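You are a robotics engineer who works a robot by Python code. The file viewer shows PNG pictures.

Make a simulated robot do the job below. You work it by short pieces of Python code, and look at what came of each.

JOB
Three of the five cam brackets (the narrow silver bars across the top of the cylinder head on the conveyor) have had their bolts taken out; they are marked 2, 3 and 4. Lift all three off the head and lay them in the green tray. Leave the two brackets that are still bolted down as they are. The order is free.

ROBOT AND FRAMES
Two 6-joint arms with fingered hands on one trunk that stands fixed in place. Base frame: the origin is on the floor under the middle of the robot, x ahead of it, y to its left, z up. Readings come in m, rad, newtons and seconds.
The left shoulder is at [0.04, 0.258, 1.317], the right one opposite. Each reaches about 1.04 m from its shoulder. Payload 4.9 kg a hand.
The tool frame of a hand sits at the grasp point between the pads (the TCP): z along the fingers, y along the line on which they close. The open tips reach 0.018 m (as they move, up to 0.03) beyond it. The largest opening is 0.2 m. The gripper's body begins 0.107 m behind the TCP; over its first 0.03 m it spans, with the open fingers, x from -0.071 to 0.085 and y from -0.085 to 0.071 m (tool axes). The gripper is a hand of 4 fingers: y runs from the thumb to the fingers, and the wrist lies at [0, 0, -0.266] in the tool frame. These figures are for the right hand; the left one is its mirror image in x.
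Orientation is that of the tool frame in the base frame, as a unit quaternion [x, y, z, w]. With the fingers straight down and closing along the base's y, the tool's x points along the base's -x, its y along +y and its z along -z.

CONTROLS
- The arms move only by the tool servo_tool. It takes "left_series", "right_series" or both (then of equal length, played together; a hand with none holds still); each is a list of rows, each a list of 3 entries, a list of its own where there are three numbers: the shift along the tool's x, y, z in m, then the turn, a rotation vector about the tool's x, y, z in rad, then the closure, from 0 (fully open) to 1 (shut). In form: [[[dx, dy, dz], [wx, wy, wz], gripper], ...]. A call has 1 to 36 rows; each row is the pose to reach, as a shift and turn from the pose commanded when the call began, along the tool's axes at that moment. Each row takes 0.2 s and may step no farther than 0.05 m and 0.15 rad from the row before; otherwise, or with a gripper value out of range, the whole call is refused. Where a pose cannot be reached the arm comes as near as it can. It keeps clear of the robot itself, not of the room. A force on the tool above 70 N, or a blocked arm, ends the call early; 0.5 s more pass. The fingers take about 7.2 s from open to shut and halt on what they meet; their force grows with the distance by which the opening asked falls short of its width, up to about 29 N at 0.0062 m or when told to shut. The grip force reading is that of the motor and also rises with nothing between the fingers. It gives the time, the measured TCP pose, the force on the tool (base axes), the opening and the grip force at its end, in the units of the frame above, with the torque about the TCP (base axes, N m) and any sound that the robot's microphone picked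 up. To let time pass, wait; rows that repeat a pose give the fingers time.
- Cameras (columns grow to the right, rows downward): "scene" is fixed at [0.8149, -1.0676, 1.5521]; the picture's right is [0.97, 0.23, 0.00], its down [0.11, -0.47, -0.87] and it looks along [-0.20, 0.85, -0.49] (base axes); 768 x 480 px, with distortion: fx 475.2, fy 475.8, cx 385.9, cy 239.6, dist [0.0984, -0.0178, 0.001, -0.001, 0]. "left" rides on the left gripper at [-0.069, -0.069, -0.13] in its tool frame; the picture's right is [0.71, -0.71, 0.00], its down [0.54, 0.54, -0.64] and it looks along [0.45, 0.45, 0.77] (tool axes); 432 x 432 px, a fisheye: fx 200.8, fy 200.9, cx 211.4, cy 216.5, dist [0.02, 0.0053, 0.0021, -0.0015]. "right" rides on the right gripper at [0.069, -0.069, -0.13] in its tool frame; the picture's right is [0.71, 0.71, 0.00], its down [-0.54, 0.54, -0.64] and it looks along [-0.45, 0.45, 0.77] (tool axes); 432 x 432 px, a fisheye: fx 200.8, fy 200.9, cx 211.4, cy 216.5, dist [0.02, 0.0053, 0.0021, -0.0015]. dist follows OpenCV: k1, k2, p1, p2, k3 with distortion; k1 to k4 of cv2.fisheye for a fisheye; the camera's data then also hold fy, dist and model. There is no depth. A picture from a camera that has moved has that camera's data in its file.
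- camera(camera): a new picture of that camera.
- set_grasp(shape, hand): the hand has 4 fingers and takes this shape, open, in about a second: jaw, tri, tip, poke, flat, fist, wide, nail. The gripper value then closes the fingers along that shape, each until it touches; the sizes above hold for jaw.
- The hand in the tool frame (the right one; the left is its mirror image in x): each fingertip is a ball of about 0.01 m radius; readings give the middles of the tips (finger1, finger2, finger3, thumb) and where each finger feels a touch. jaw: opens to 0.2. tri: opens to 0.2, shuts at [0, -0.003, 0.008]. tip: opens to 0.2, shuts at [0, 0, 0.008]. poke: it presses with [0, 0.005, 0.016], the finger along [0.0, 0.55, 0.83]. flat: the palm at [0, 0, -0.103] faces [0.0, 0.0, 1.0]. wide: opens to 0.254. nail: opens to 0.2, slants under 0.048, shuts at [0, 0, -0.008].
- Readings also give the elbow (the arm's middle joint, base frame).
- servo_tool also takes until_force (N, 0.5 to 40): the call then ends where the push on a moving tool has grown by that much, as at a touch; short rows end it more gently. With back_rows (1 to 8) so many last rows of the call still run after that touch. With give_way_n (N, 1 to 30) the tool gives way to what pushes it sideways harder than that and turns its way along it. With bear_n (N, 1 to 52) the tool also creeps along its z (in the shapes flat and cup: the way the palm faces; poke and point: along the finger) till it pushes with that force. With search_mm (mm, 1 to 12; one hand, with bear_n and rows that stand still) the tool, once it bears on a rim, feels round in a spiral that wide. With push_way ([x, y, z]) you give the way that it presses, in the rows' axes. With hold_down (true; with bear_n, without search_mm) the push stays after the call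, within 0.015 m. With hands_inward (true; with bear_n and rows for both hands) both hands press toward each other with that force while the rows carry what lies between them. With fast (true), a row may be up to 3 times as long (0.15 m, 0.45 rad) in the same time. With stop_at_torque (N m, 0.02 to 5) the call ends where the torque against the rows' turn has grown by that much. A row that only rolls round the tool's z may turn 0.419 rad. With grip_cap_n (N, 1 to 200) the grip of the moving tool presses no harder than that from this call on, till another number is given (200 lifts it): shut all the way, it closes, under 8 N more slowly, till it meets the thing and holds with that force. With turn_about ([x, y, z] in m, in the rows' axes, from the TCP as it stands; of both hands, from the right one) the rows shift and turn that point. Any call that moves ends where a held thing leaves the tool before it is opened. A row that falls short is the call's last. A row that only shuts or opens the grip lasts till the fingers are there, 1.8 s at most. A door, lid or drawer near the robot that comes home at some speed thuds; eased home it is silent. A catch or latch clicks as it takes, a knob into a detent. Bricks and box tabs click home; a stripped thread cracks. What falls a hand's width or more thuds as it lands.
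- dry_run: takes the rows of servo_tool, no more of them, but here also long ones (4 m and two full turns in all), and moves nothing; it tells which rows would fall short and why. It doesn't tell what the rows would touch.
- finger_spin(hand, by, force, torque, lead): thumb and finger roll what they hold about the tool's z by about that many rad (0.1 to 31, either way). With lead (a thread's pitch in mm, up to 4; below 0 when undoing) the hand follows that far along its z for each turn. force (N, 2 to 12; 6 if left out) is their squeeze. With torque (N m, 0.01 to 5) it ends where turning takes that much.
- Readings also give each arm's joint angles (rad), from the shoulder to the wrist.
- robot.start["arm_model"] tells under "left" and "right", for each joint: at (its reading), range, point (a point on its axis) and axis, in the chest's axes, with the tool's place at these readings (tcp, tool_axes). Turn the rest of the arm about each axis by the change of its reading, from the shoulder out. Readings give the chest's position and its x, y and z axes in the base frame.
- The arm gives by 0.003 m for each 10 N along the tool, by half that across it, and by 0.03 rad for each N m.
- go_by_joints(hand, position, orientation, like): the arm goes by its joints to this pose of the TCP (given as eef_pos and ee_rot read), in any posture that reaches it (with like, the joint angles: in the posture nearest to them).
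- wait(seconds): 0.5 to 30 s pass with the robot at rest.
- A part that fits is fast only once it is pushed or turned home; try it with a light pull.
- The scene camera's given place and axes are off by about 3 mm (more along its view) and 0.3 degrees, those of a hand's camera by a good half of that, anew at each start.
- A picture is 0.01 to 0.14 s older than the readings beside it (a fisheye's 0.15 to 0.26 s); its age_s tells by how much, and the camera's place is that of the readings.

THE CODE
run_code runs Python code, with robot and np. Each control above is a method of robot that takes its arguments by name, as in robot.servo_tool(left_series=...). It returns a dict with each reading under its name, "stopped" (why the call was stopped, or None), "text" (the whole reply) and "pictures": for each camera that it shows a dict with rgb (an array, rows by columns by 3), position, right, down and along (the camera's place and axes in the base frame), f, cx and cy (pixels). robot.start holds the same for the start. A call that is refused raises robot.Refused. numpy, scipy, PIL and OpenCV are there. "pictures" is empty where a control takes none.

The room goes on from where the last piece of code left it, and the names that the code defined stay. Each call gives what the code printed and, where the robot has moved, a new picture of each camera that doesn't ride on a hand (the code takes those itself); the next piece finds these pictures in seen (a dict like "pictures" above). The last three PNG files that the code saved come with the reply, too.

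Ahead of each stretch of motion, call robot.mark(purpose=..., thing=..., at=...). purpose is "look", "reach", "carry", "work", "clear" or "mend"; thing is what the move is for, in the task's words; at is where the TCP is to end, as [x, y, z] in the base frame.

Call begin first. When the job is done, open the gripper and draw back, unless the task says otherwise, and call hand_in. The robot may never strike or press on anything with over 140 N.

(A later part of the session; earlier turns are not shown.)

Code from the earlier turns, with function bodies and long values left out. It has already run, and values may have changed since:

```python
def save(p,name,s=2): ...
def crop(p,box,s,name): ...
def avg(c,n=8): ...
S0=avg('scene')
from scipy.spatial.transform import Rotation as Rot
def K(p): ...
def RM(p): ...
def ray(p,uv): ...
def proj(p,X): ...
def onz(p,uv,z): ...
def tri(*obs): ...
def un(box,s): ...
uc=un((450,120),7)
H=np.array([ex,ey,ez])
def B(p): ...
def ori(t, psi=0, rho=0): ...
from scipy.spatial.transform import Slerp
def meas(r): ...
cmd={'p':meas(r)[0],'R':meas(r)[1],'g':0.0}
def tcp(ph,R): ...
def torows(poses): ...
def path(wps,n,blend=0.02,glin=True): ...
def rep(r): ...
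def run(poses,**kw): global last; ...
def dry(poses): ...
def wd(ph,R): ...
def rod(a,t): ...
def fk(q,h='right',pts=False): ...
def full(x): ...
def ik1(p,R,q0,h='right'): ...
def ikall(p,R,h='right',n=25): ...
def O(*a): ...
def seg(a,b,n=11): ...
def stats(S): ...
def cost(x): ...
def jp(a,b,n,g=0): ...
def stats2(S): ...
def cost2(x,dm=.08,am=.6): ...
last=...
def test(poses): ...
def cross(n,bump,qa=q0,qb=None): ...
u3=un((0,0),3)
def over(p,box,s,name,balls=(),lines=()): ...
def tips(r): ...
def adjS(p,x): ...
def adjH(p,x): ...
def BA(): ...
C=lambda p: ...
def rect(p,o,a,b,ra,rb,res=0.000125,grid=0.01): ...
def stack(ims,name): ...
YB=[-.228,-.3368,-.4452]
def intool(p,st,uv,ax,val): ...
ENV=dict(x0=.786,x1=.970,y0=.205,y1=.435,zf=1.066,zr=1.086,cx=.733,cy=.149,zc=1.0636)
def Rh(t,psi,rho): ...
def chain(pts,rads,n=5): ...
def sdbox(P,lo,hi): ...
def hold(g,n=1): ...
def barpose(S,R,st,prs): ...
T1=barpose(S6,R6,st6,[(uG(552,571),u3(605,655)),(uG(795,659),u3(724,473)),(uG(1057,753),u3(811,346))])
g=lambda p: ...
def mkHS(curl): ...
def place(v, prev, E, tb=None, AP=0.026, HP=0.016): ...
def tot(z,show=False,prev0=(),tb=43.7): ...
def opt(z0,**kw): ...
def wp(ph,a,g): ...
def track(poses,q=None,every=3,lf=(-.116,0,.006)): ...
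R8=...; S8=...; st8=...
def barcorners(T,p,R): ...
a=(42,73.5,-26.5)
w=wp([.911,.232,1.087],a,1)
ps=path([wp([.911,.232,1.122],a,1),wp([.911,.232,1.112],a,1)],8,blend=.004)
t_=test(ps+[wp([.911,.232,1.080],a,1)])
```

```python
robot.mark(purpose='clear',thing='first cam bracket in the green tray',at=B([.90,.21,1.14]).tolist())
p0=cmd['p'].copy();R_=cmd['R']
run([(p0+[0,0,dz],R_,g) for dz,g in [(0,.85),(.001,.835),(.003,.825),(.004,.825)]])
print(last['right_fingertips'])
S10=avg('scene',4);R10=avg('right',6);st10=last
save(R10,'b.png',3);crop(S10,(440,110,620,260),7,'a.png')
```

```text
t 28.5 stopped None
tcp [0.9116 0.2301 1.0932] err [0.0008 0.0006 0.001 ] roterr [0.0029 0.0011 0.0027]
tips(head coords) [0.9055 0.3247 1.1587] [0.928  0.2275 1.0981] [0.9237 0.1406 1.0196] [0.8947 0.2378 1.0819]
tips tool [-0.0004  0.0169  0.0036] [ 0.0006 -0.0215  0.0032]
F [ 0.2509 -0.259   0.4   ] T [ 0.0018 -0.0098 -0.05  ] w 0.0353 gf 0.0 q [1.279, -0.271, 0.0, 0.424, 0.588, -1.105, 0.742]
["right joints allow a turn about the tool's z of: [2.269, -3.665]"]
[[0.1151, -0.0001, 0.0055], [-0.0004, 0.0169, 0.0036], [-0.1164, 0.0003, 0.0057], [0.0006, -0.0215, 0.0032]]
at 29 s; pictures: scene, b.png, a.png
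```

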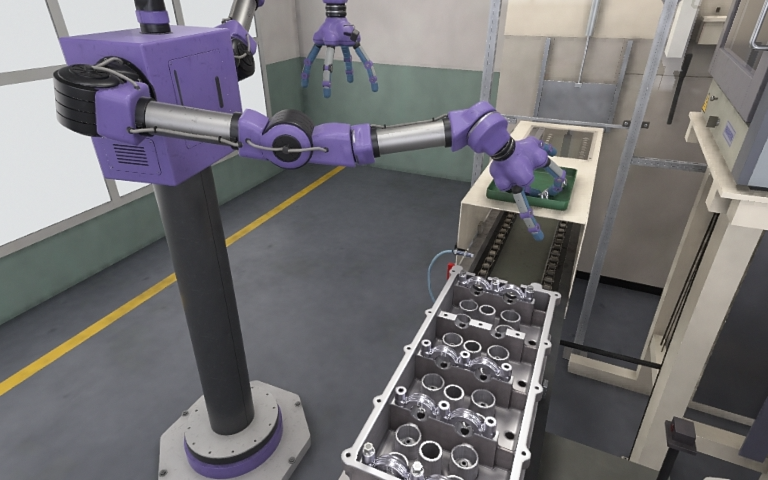

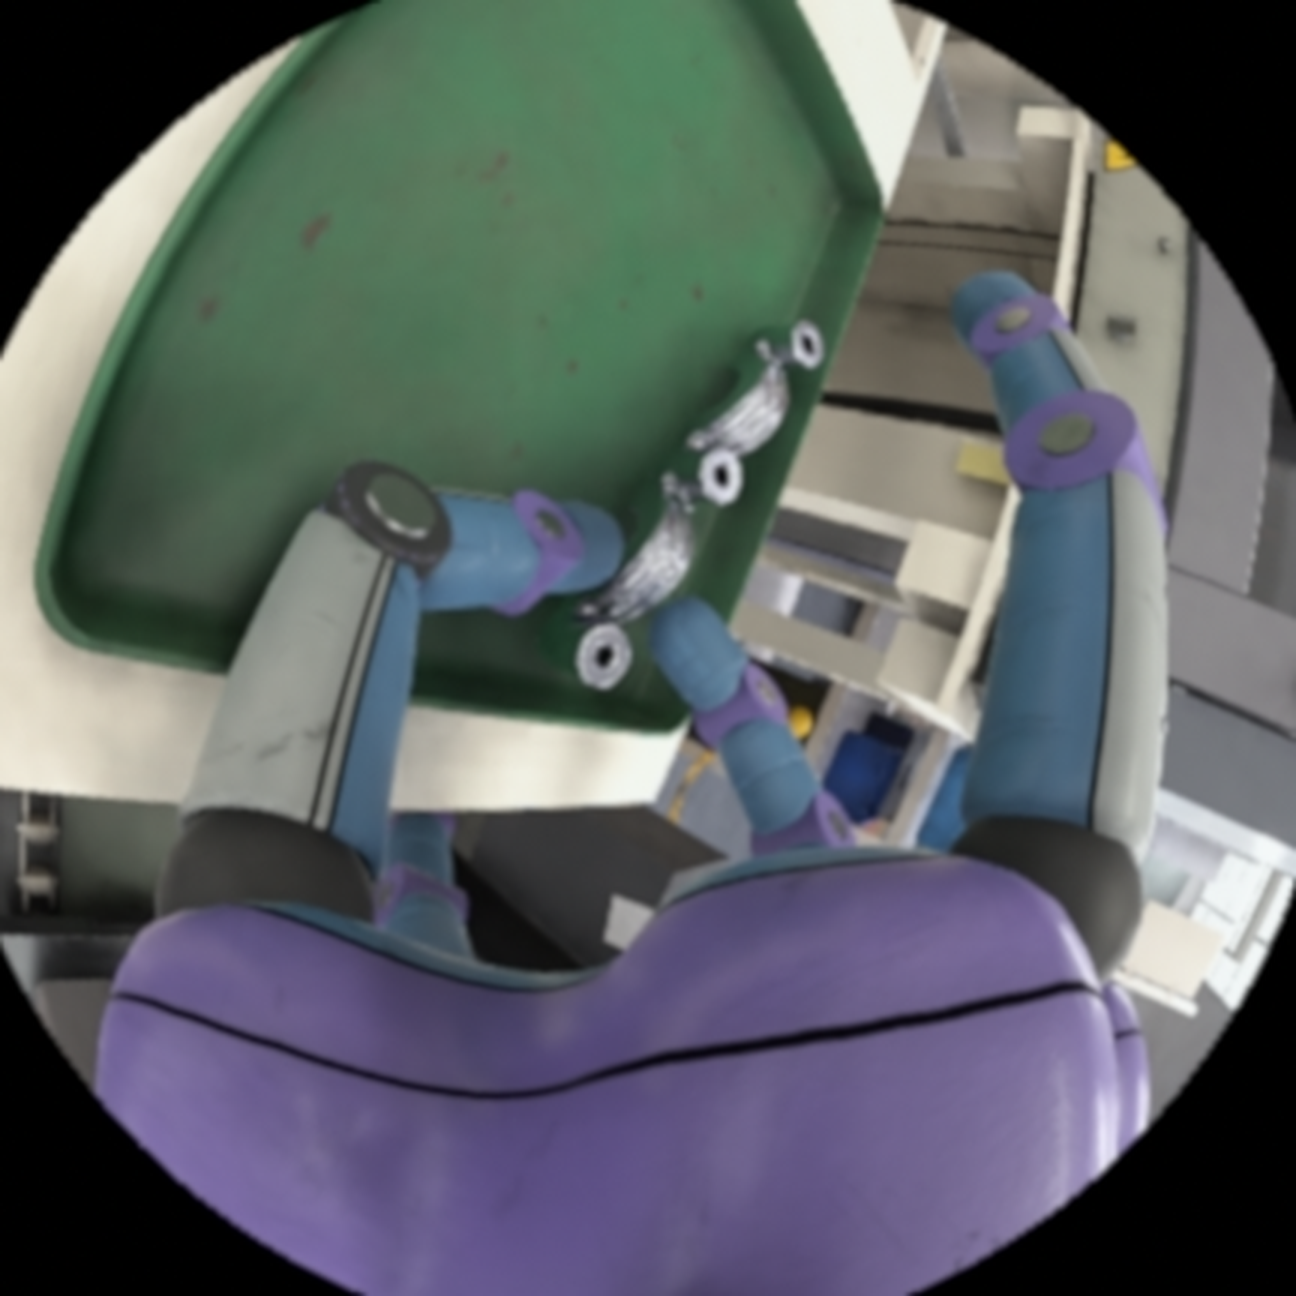

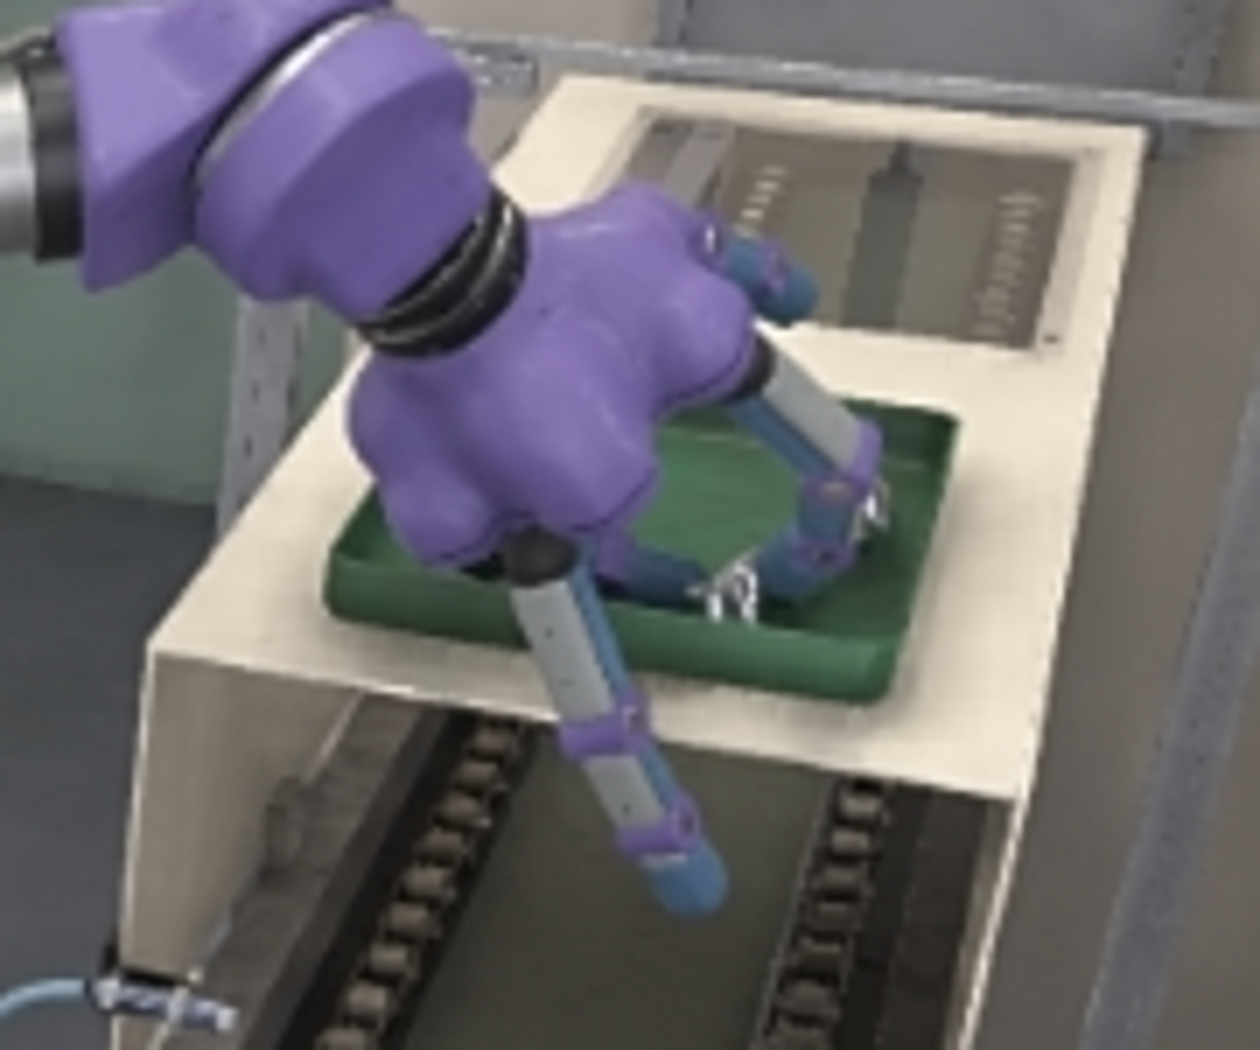

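```python
b1=[H@onz(C(R10),u3(*a),1.0875) for a in [(603,656),(721,475),(806,344)]];print(b1)
a=(42,73.5,-26.5)
pre=[wp([.9105,.2305,1.094],a,.82),wp([.909,.226,1.104],a,.81),wp([.905,.218,1.120],a,.80)]
sv=dict(cmd);cmd.update(p=pre[-1][0],R=pre[-1][1],g=pre[-1][2])
def path2(wps,n,blend=.03,v0=0,v1=0):
    D=path(wps,200,blend);D=[(cmd['p'],cmd['R'],cmd['g'])]+D
    s=np.r_[0,np.cumsum([max(np.linalg.norm(b[0]-a[0]),1e-9) for a,b in zip(D,D[1:])])]
    tt=(np.arange(n)+.5)/n;v=np.minimum(v0+(1-v0)*np.sin(np.minimum(1,tt/.25)*np.pi/2),v1+(1-v1)*np.sin(np.minimum(1,(1-tt)/.3)*np.pi/2));c=np.cumsum(v);c=np.minimum(c/c[-1],1)*s[-1]
    Pp=np.array([d[0] for d in D]);sl=Slerp(s,Rot.from_matrix([d[1] for d in D]))
    return [(np.array([np.interp(x,s,Pp[:,k]) for k in range(3)]),sl(x).as_matrix(),cmd['g']+(wps[-1][2]-cmd['g'])*min(1,2*(i+1)/n)) for i,x in enumerate(c)]
ps=pre+path2([wp([.89,.18,1.16],(42,70,-24),.76),wp([.85,.03,1.17],(41,45,-14),.76),wp([.83,-.30,1.15],(36,0,0),.76),wp([.836,YB[1],1.065],(35,0,0),.76)],24,v0=.6)
cmd.update(sv);track(ps,every=2);t_=test(ps);print(t_)
```

```text
[array([0.912 , 0.212 , 1.0875]), array([0.9313, 0.2756, 1.0875]), array([0.9492, 0.3378, 1.0875])]
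0 [ 1.26 -0.27  0.    0.47  0.58 -1.13  0.76] 0.0 pinch [0.91  0.23  1.094] low finger [0.922 0.139 1.024]
2 [ 1.22 -0.27  0.    0.62  0.61 -1.27  0.82] 0.0 pinch [0.905 0.218 1.12 ] low finger [0.917 0.126 1.05 ]
4 [ 1.14 -0.25  0.    0.84  0.64 -1.46  0.98] 0.0 pinch [0.894 0.187 1.147] low finger [0.898 0.096 1.075]
6 [ 1.06 -0.23  0.    1.06  0.66 -1.64  1.19] 0.0 pinch [0.879 0.139 1.162] low finger [0.868 0.05  1.088]
8 [ 0.98 -0.19  0.    1.26  0.67 -1.8   1.42] 0.0 pinch [0.864 0.081 1.167] low finger [ 0.834 -0.002  1.091]
10 [ 0.92 -0.14  0.    1.39  0.71 -1.93  1.63] 0.0 pinch [0.851 0.022 1.168] low finger [ 0.804 -0.052  1.093]
12 [ 0.88 -0.06  0.    1.49  0.76 -2.01  1.8 ] 0.0 pinch [ 0.846 -0.038  1.166] low finger [ 0.786 -0.102  1.09 ]
14 [ 0.85  0.04  0.    1.55  0.83 -2.07  1.97] 0.0 pinch [ 0.842 -0.099  1.162] low finger [ 0.771 -0.15   1.086]
16 [ 0.83  0.15  0.    1.58  0.9  -2.12  2.13] 0.0 pinch [ 0.839 -0.159  1.159] low finger [ 0.759 -0.197  1.083]
18 [ 0.81  0.26  0.    1.6   0.98 -2.16  2.28] 0.0 pinch [ 0.835 -0.22   1.155] low finger [ 0.748 -0.242  1.081]
20 [ 0.79  0.37  0.    1.58  1.04 -2.17  2.41] 0.0 pinch [ 0.832 -0.279  1.147] low finger [ 0.74  -0.287  1.075]
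22 [ 0.73  0.45  0.    1.56  1.04 -2.07  2.4 ] 0.0 pinch [ 0.833 -0.316  1.11 ] low finger [ 0.74  -0.318  1.041]
24 [ 0.68  0.48  0.    1.53  1.02 -1.97  2.35] 0.0 pinch [ 0.835 -0.332  1.077] low finger [ 0.742 -0.334  1.008]
26 [ 0.67  0.48  0.    1.52  1.01 -1.94  2.32] 0.0 pinch [ 0.836 -0.337  1.065] low finger [ 0.742 -0.339  0.996]
max joint step 0.11456078938935632
OK
at 29 s; pictures: scene
```

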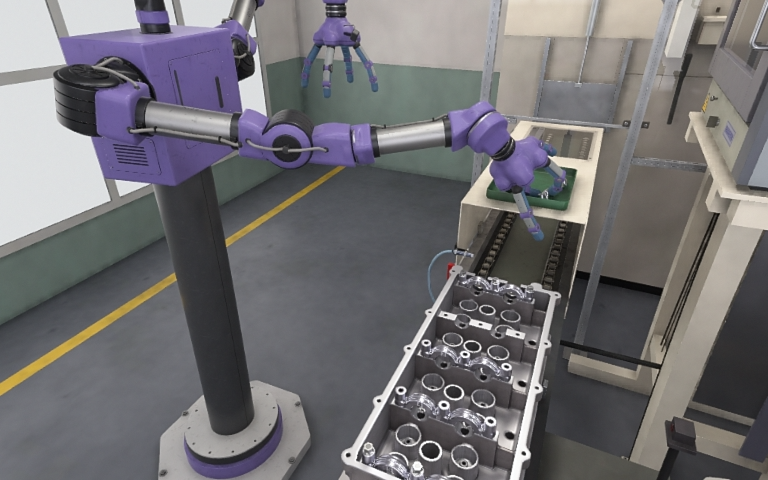

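```python
robot.mark(purpose='reach',thing='middle loose cam bracket (3)',at=B([.834,YB[1],1.033]).tolist())
run(ps+[ps[-1]]);print(last['right_fingertips'])
S11=avg('scene',4);R11=avg('right',6);st11=last
HO=[[x,y,1.0365] for y in YB[1:] for x in (.816,.880,.9435)]
over(C(R11),(130,90,310,270),6,'b.png',[(t,.01) for t in tips(last)]+[(B(k),.003) for k in HO]);crop(S11,(450,130,610,240),7,'a.png')
```

```text
t 34.3 stopped None
tcp [ 0.8347 -0.3382  1.0673] err [ 0.0007  0.0006 -0.0006] roterr [-0.0009  0.0054  0.003 ]
tips(head coords) [ 0.9477 -0.3375  1.1581] [ 0.8397 -0.3724  1.0609] [ 0.7083 -0.3387  0.9947] [ 0.8391 -0.3044  1.0611]
tips tool [0.0004 0.0342 0.0081] [ 0.0002 -0.0338  0.0077]
F [-0.2067  0.5721 -0.3   ] T [ 0.0098  0.0018 -0.01  ] w 0.0482 gf 0.0 q [0.667, 0.485, 0.0, 1.518, 1.011, -1.937, 2.32]
["right joints allow a turn about the tool's z of: [0.524, -5.236]"]
[[0.1446, -0.0003, -0.0103], [0.0004, 0.0342, 0.0081], [-0.1452, 0.0001, -0.0122], [0.0002, -0.0338, 0.0077]]
at 34 s; pictures: scene, b.png, a.png
```

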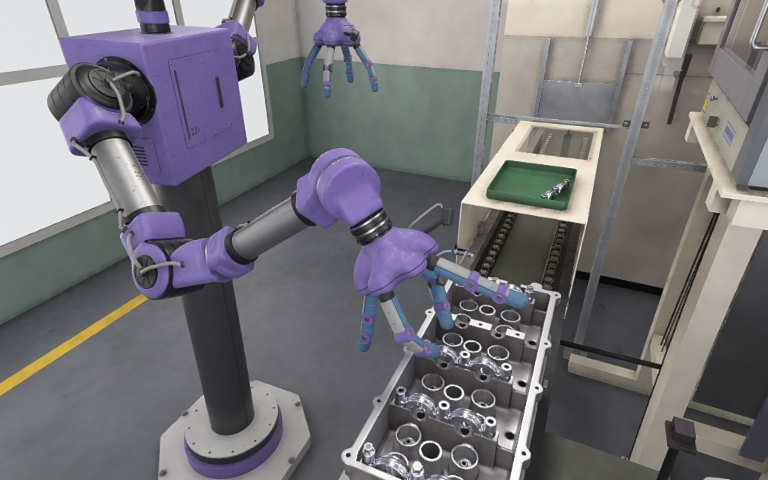

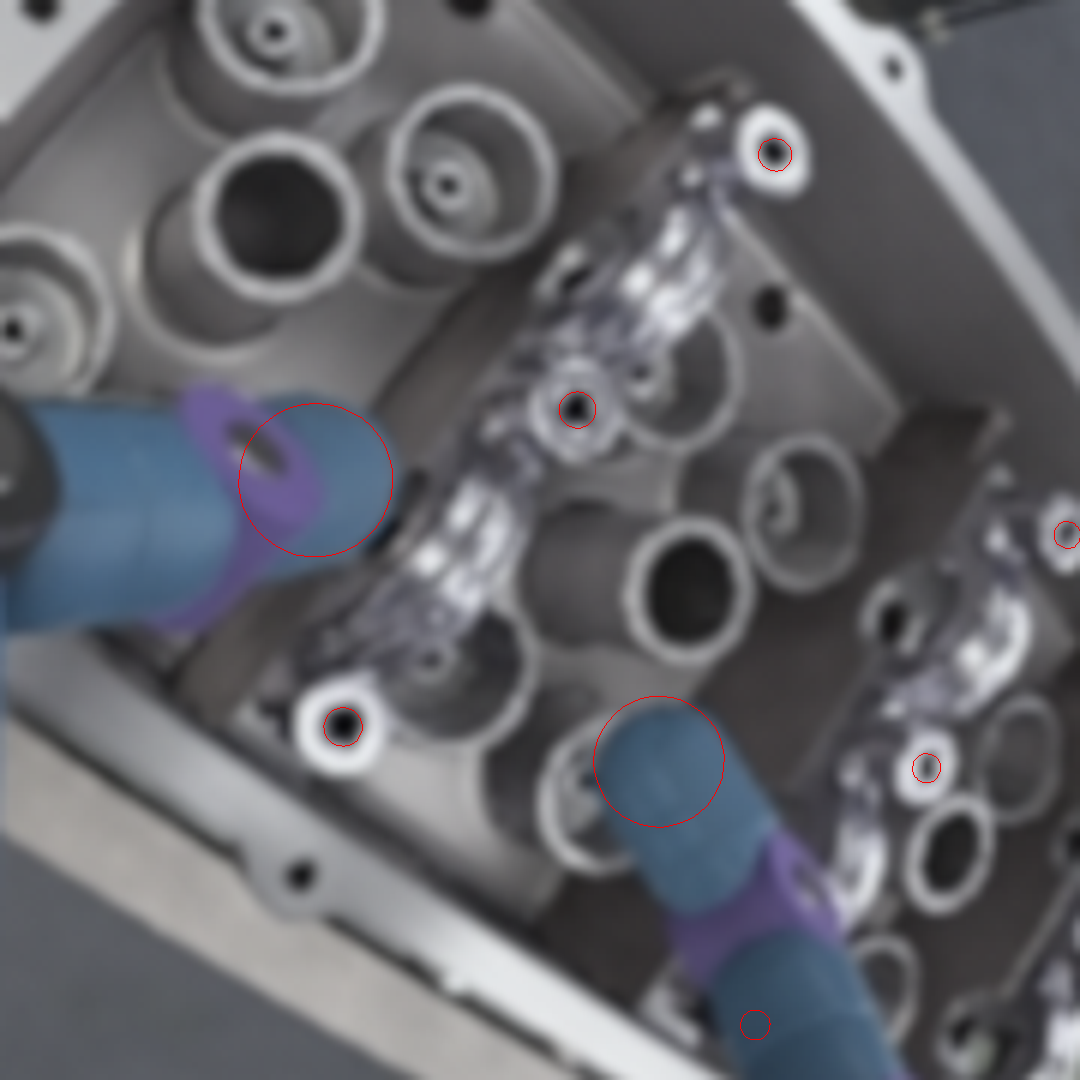

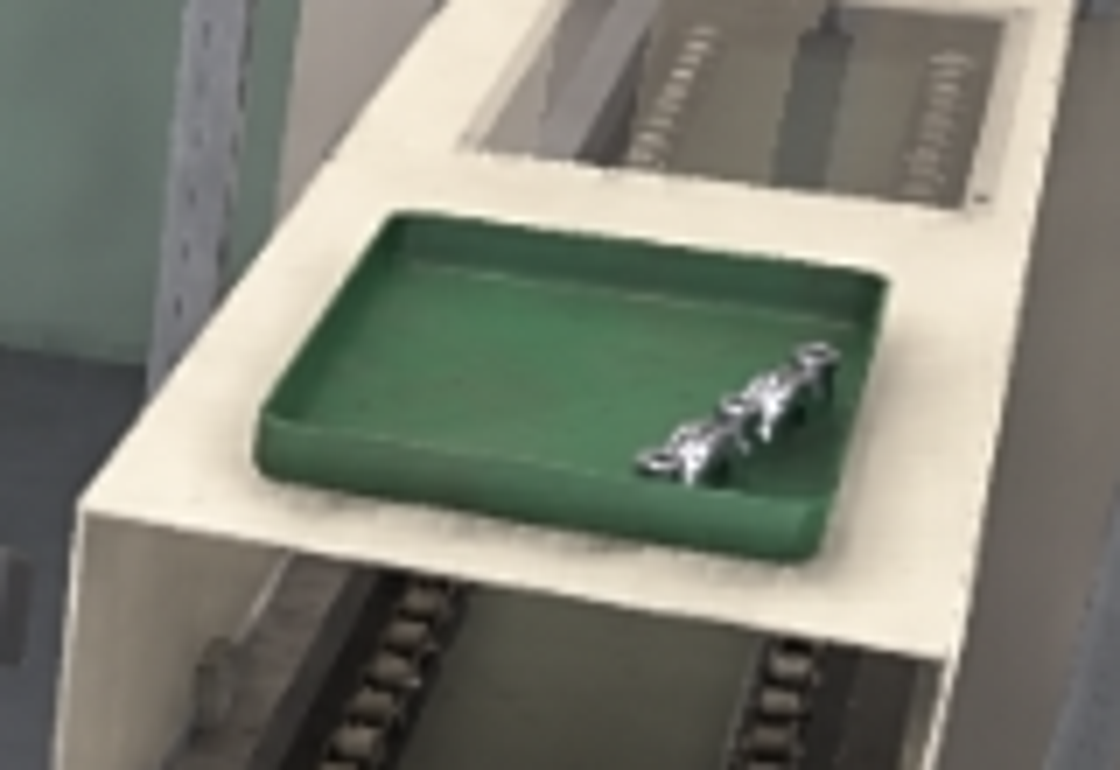

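```python
w=wp([.8355,YB[1]+.0005,1.030],(35,0,0),.78)
run(path([w],6)+[(w[0],w[1],1.0)]*2,grip_cap_n=22);print(last['right_fingertips'])
S12=avg('scene',2);R12=avg('right',3)
over(C(R12),(130,90,310,270),5,'b.png',[(t,.01) for t in tips(last)]+[(B(k),.003) for k in HO]);crop(S12,(360,280,540,410),6,'a.png')
```

```text
t 37.9 stopped None
tcp [ 0.8338 -0.3374  1.034 ] err [0.0003 0.0009 0.0011] roterr [-0.0028  0.0052  0.0024]
tips(head coords) [ 0.9402 -0.3364  1.1087] [ 0.8374 -0.3525  1.0277] [ 0.7279 -0.3375  0.9608] [ 0.8371 -0.3235  1.0278]
tips tool [-0.0007  0.0151  0.0072] [-0.0008 -0.0139  0.007 ]
F [-0.3312  0.1426  0.6   ] T [-0.0098 -0.0018  0.02  ] w 0.0126 gf 22.0 q [0.616, 0.478, 0.0, 1.51, 0.963, -1.852, 2.279]
['right_mean force: [0.31, 0.04, -0.24]', 'right_touch: [-, [-0.0002, 0.0082, 0.0067], -, [0.0, -0.0083, 0.0069]]', "right joints allow a turn about the tool's z of: [0.698, -5.236]"]
[[0.13, -0.0006, -0.0008], [-0.0007, 0.0151, 0.0072], [-0.1288, -0.0004, -0.0001], [-0.0008, -0.0139, 0.007]]
at 38 s; pictures: scene, b.png, a.png
```

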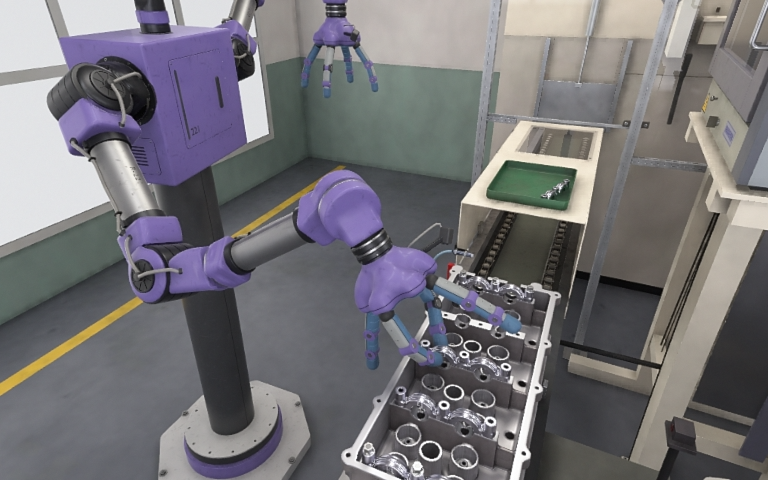

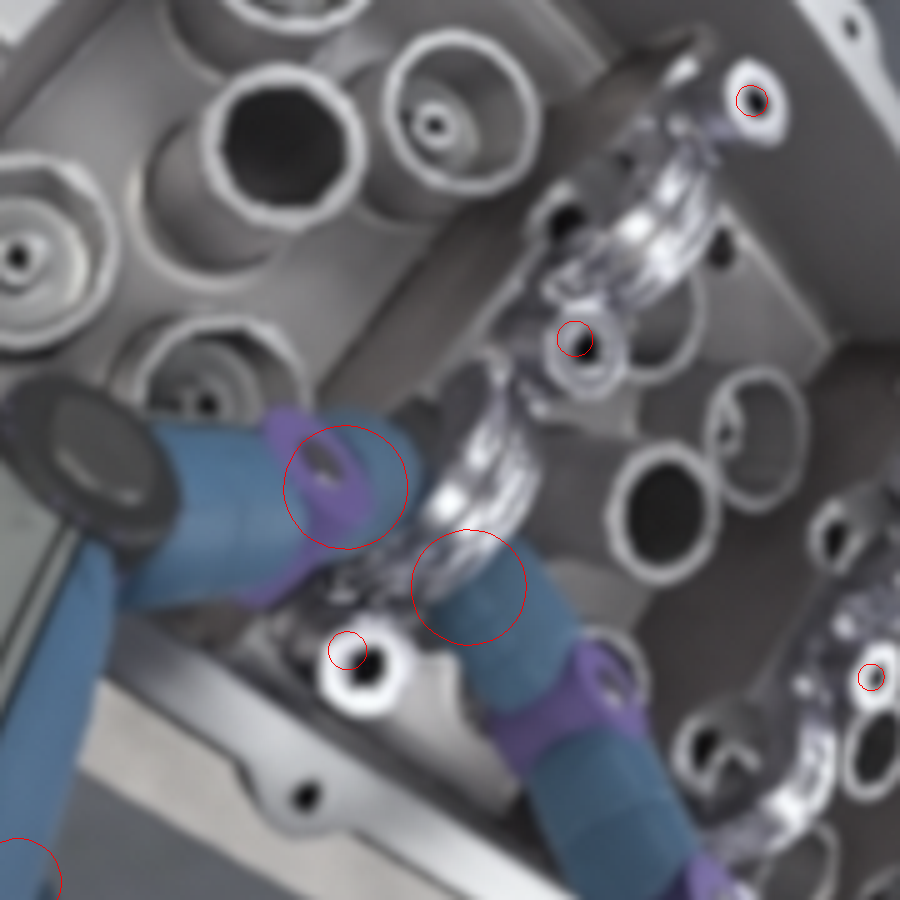

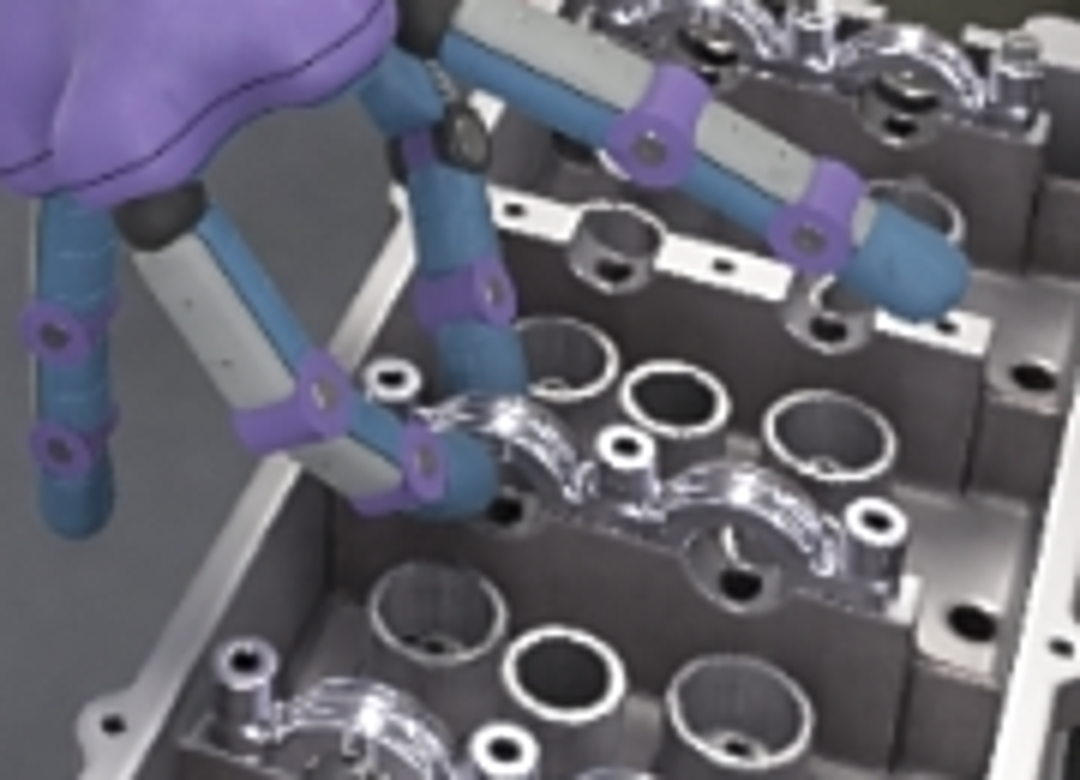

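```python
robot.mark(purpose='carry',thing='middle cam bracket (3) to the green tray',at=B([.872,.236,1.09]).tolist())
run([(cmd['p']+[0,0,d],cmd['R'],1.0) for d in (.002,.005,.009,.014,.019,.023,.025)],until_force=30)
print(last['right_fingertips'])
S13=avg('scene',3);R13=avg('right',4);st13=last
save(R13,'b.png',3);crop(S13,(360,260,540,410),7,'a.png')
```

```text
t 39.7 stopped stopped in row 7 (right hand): the held thing left the tool; the commanded pose is now the measured one
tcp [ 0.8345 -0.3381  1.0589] err [0. 0. 0.] roterr [0. 0. 0.]
tips(head coords) [ 0.9469 -0.3372  1.1497] [ 0.8385 -0.3449  1.0532] [ 0.7129 -0.3379  0.9856] [ 0.8383 -0.331   1.053 ]
tips tool [0.     0.0068 0.007 ] [-0.0002 -0.0071  0.007 ]
F [-0.823   0.0523  0.4   ] T [-0.0375 -0.0171 -0.01  ] w 0.0 gf 9.6 q [0.653, 0.482, 0.0, 1.517, 0.998, -1.916, 2.309]
["right joints allow a turn about the tool's z of: [0.698, -5.236]", 'stopped in row 7 (right hand): the held thing left the tool; the commanded pose is now the measured one']
[[0.1441, -0.0004, -0.0107], [0.0, 0.0068, 0.007], [-0.1417, -0.0007, -0.009], [-0.0002, -0.0071, 0.007]]
at 40 s; pictures: scene, b.png, a.png
```

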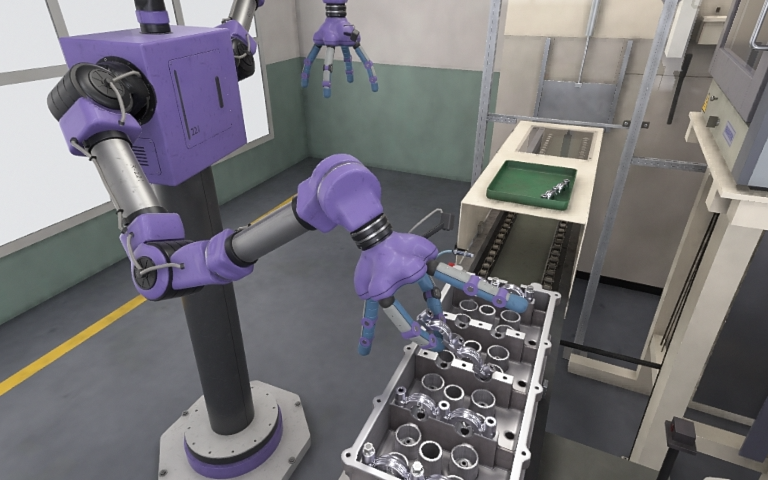

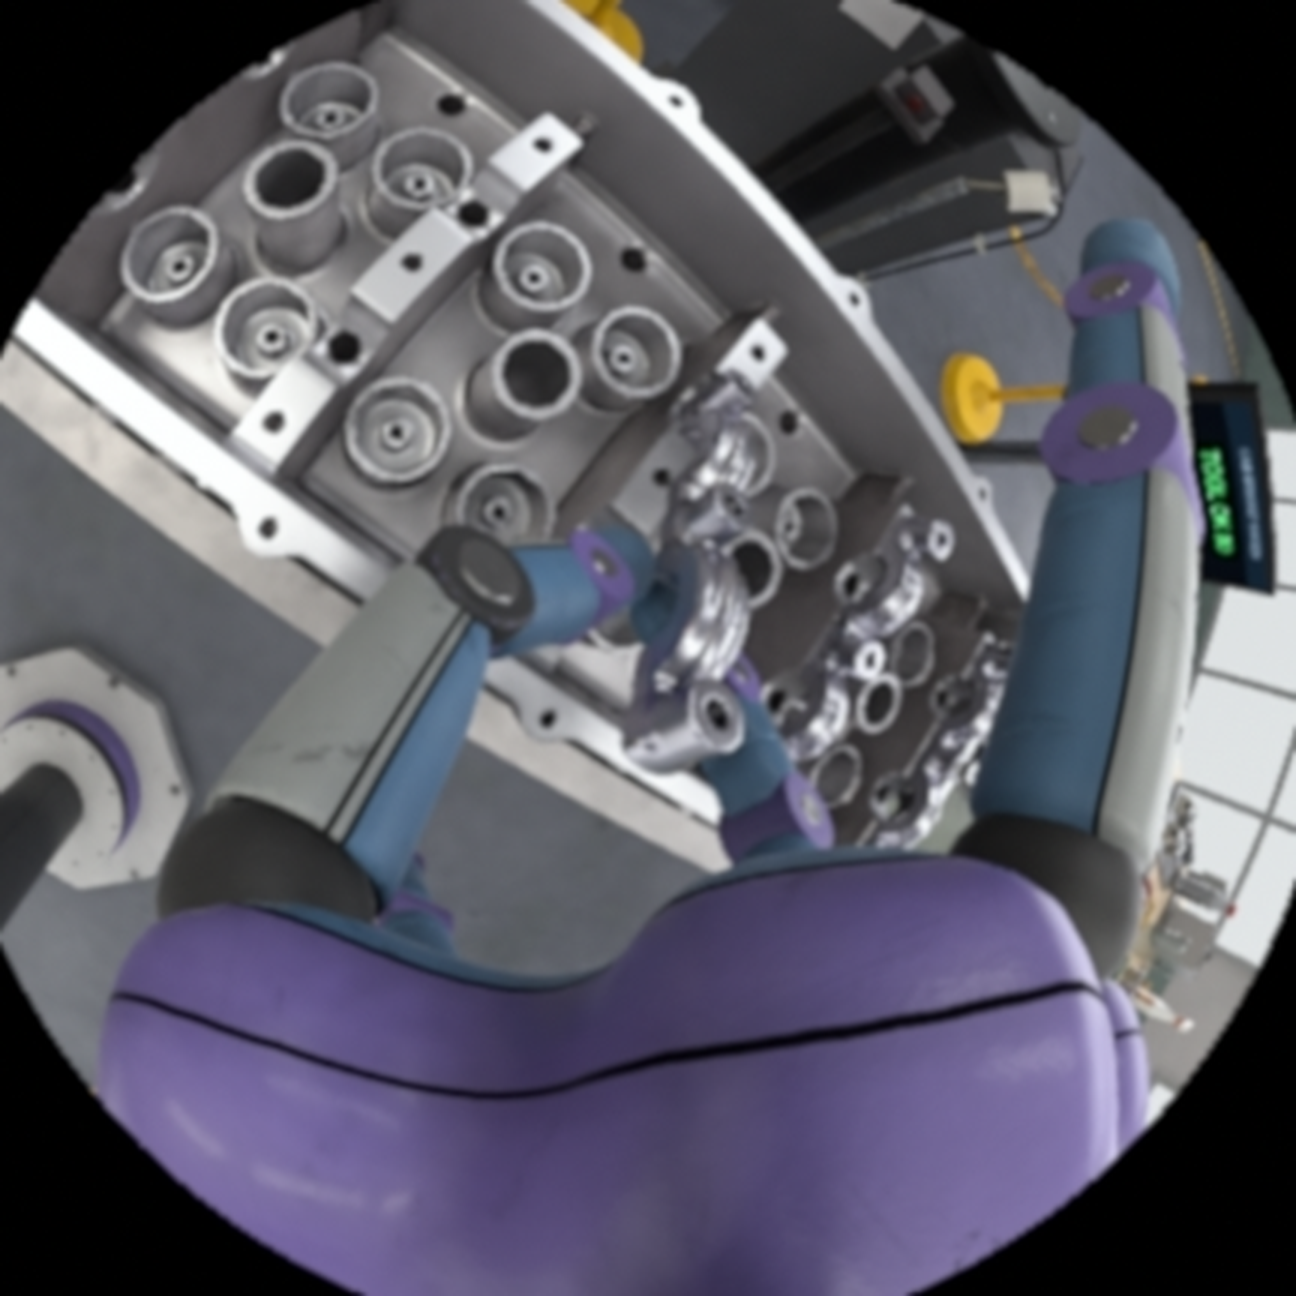

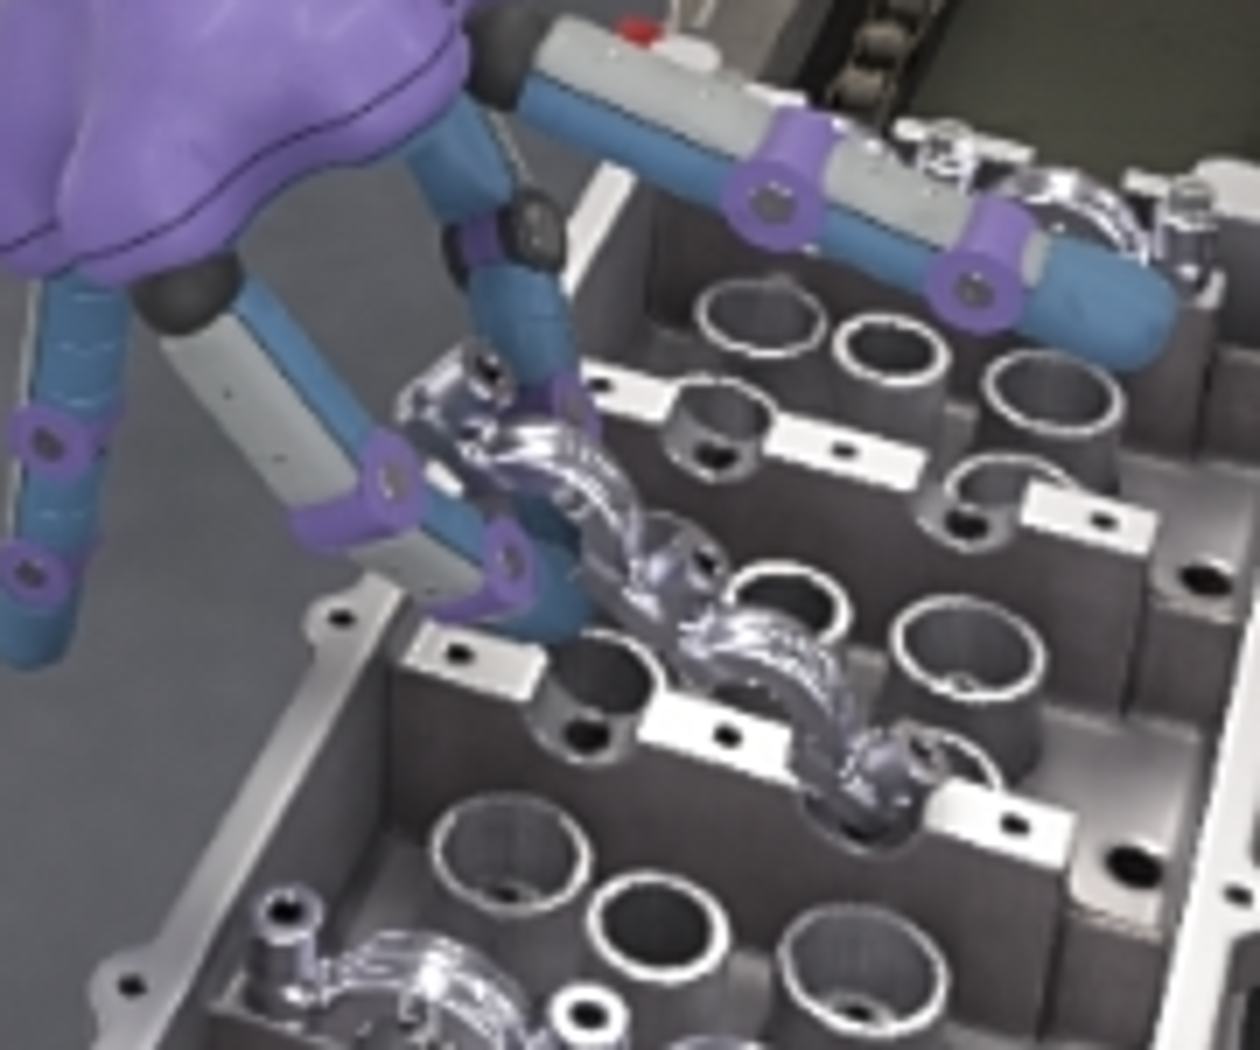

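```python
S13=avg('scene',8);R13=avg('right',10)
uH=un((360,260),7)
T2=barpose(S13,R13,st13,[(uH(490,372),u3(718,715)),(uH(705,563),u3(733,507))])
crop(R13,(185,100,285,275),8,'b.png')
rect(C(S13),[0,YB[1]-.008,0],[1,0,0],[0,0,1],(.78,.96),(.98,1.12),res=.00014).save('a.png')
print(H@onz(C(S13),uH(728,737),1.0145),H@tri((C(S13),uH(728,737)),(C(R13),u3(661,477)))[0],H@tri((C(S13),uH(1015,824)),(C(R13),u3(758,352)))[0])
```

```text
[0.0014, 0.0009]
holes [[ 0.8216 -0.346   1.1035]
 [ 0.8715 -0.3407  1.0638]] len 0.06398224714800958 pitch -38.36435625783597 yaw 6.002395213111471
tool [[ 0.0148  0.008  -0.044 ]
 [ 0.0332  0.0027  0.017 ]]
[ 0.8806 -0.3372  1.0145] [ 0.8802 -0.3367  1.0139] [ 0.944  -0.3362  1.0145]
at 40 s; pictures: b.png, a.png
```

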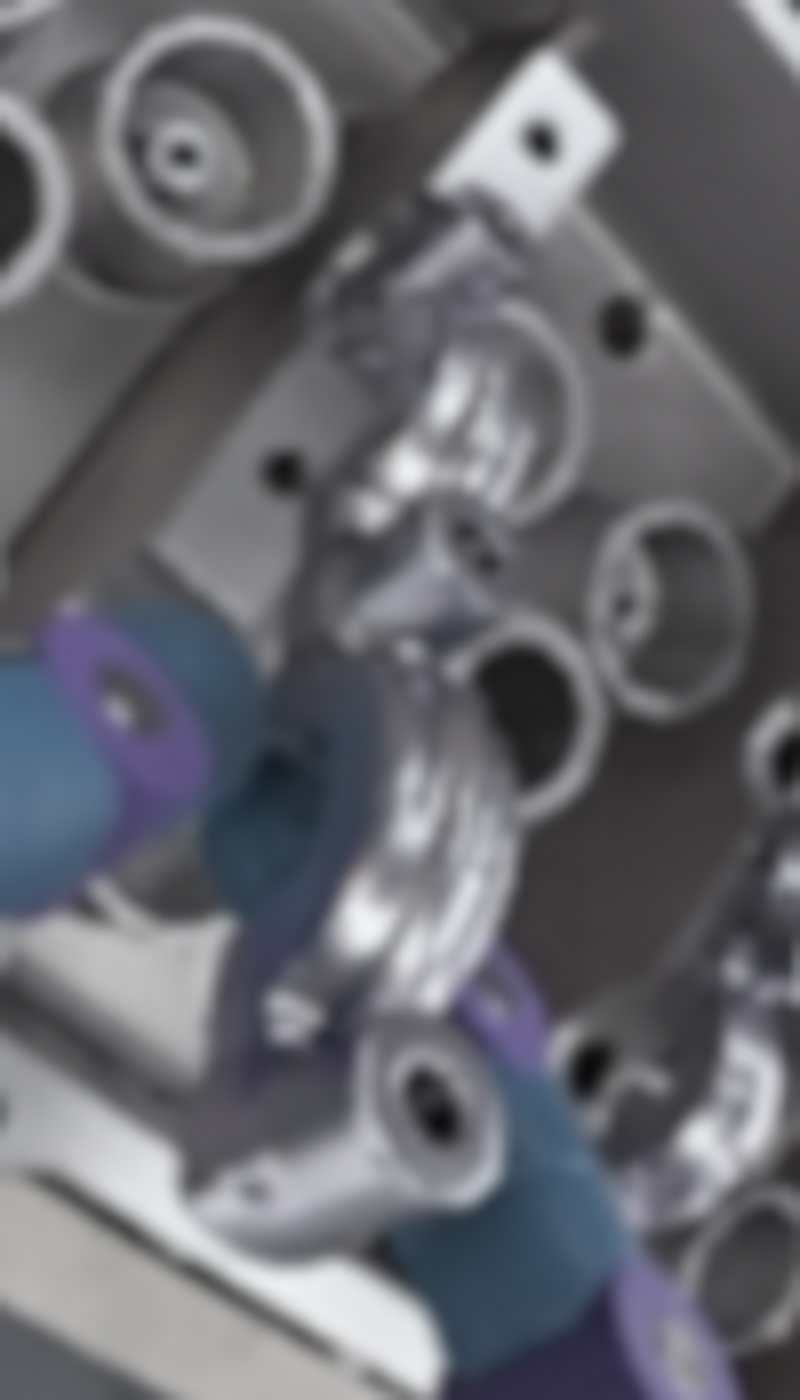

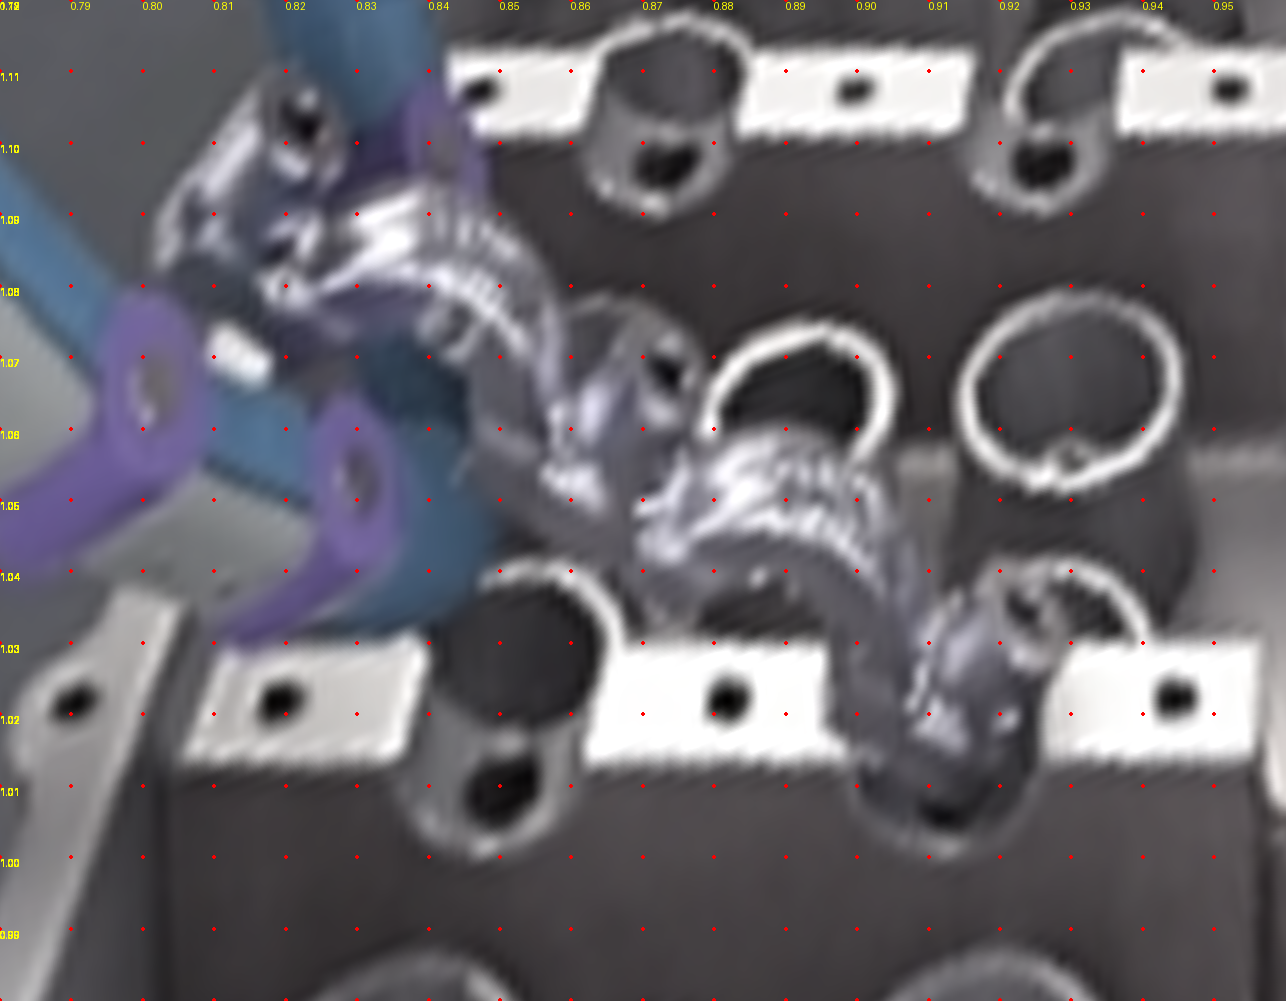

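```python
c0=H@(tips(last)[1]+tips(last)[3])/2;lip=np.array([.899,c0[1],1.0145]);v=c0-lip;rr=np.hypot(v[0],v[2]);a0=np.arcsin(v[2]/rr);a1=np.arcsin((1.0275-1.0145)/rr)
ps=[]
for i in range(1,14):
    f=.5-.5*np.cos(np.pi*i/13);a=a0+(a1-a0)*f;c=lip+rr*np.array([-np.cos(a),0,np.sin(a)]);ps.append((cmd['p']+B(c-c0),cmd['R'],1.0))
robot.mark(purpose='mend',thing='middle cam bracket (3), slipped onto the fingertips',at=ps[-1][0].tolist())
run(ps,until_force=4)
S14=avg('scene',6);R14=avg('right',8);st14=last
crop(R14,(150,100,290,270),8,'b.png');crop(S14,(380,290,540,400),8,'a.png')
rect(C(S14),[0,YB[1]-.008,0],[1,0,0],[0,0,1],(.76,.96),(.98,1.09),res=.00015).save('c.png')
```

```text
t 43.0 stopped stopped in row 13 (right hand): the force on the tool changed by as much as was asked; the commanded pose now lies on the row's line, as far along as the tool got
tcp [ 0.8234 -0.3378  1.0337] err [0. 0. 0.] roterr [0. 0. 0.]
tips(head coords) [ 0.9253 -0.3379  1.0977] [ 0.8274 -0.3446  1.028 ] [ 0.7168 -0.339   0.96  ] [ 0.8283 -0.3315  1.0277]
tips tool [0.     0.0068 0.007 ] [ 0.0006 -0.0063  0.0077]
F [-0.7165  0.5802 -0.1   ] T [-0.0295 -0.0054 -0.01  ] w 0.0 gf 22.0 q [0.588, 0.494, 0.0, 1.552, 0.988, -1.869, 2.306]
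["right joints allow a turn about the tool's z of: [0.698, -5.236]", "stopped in row 13 (right hand): the force on the tool changed by as much as was asked; the commanded pose now lies on the row's line, as far along as the tool got"]
at 43 s; pictures: scene, b.png, a.png, c.png
```

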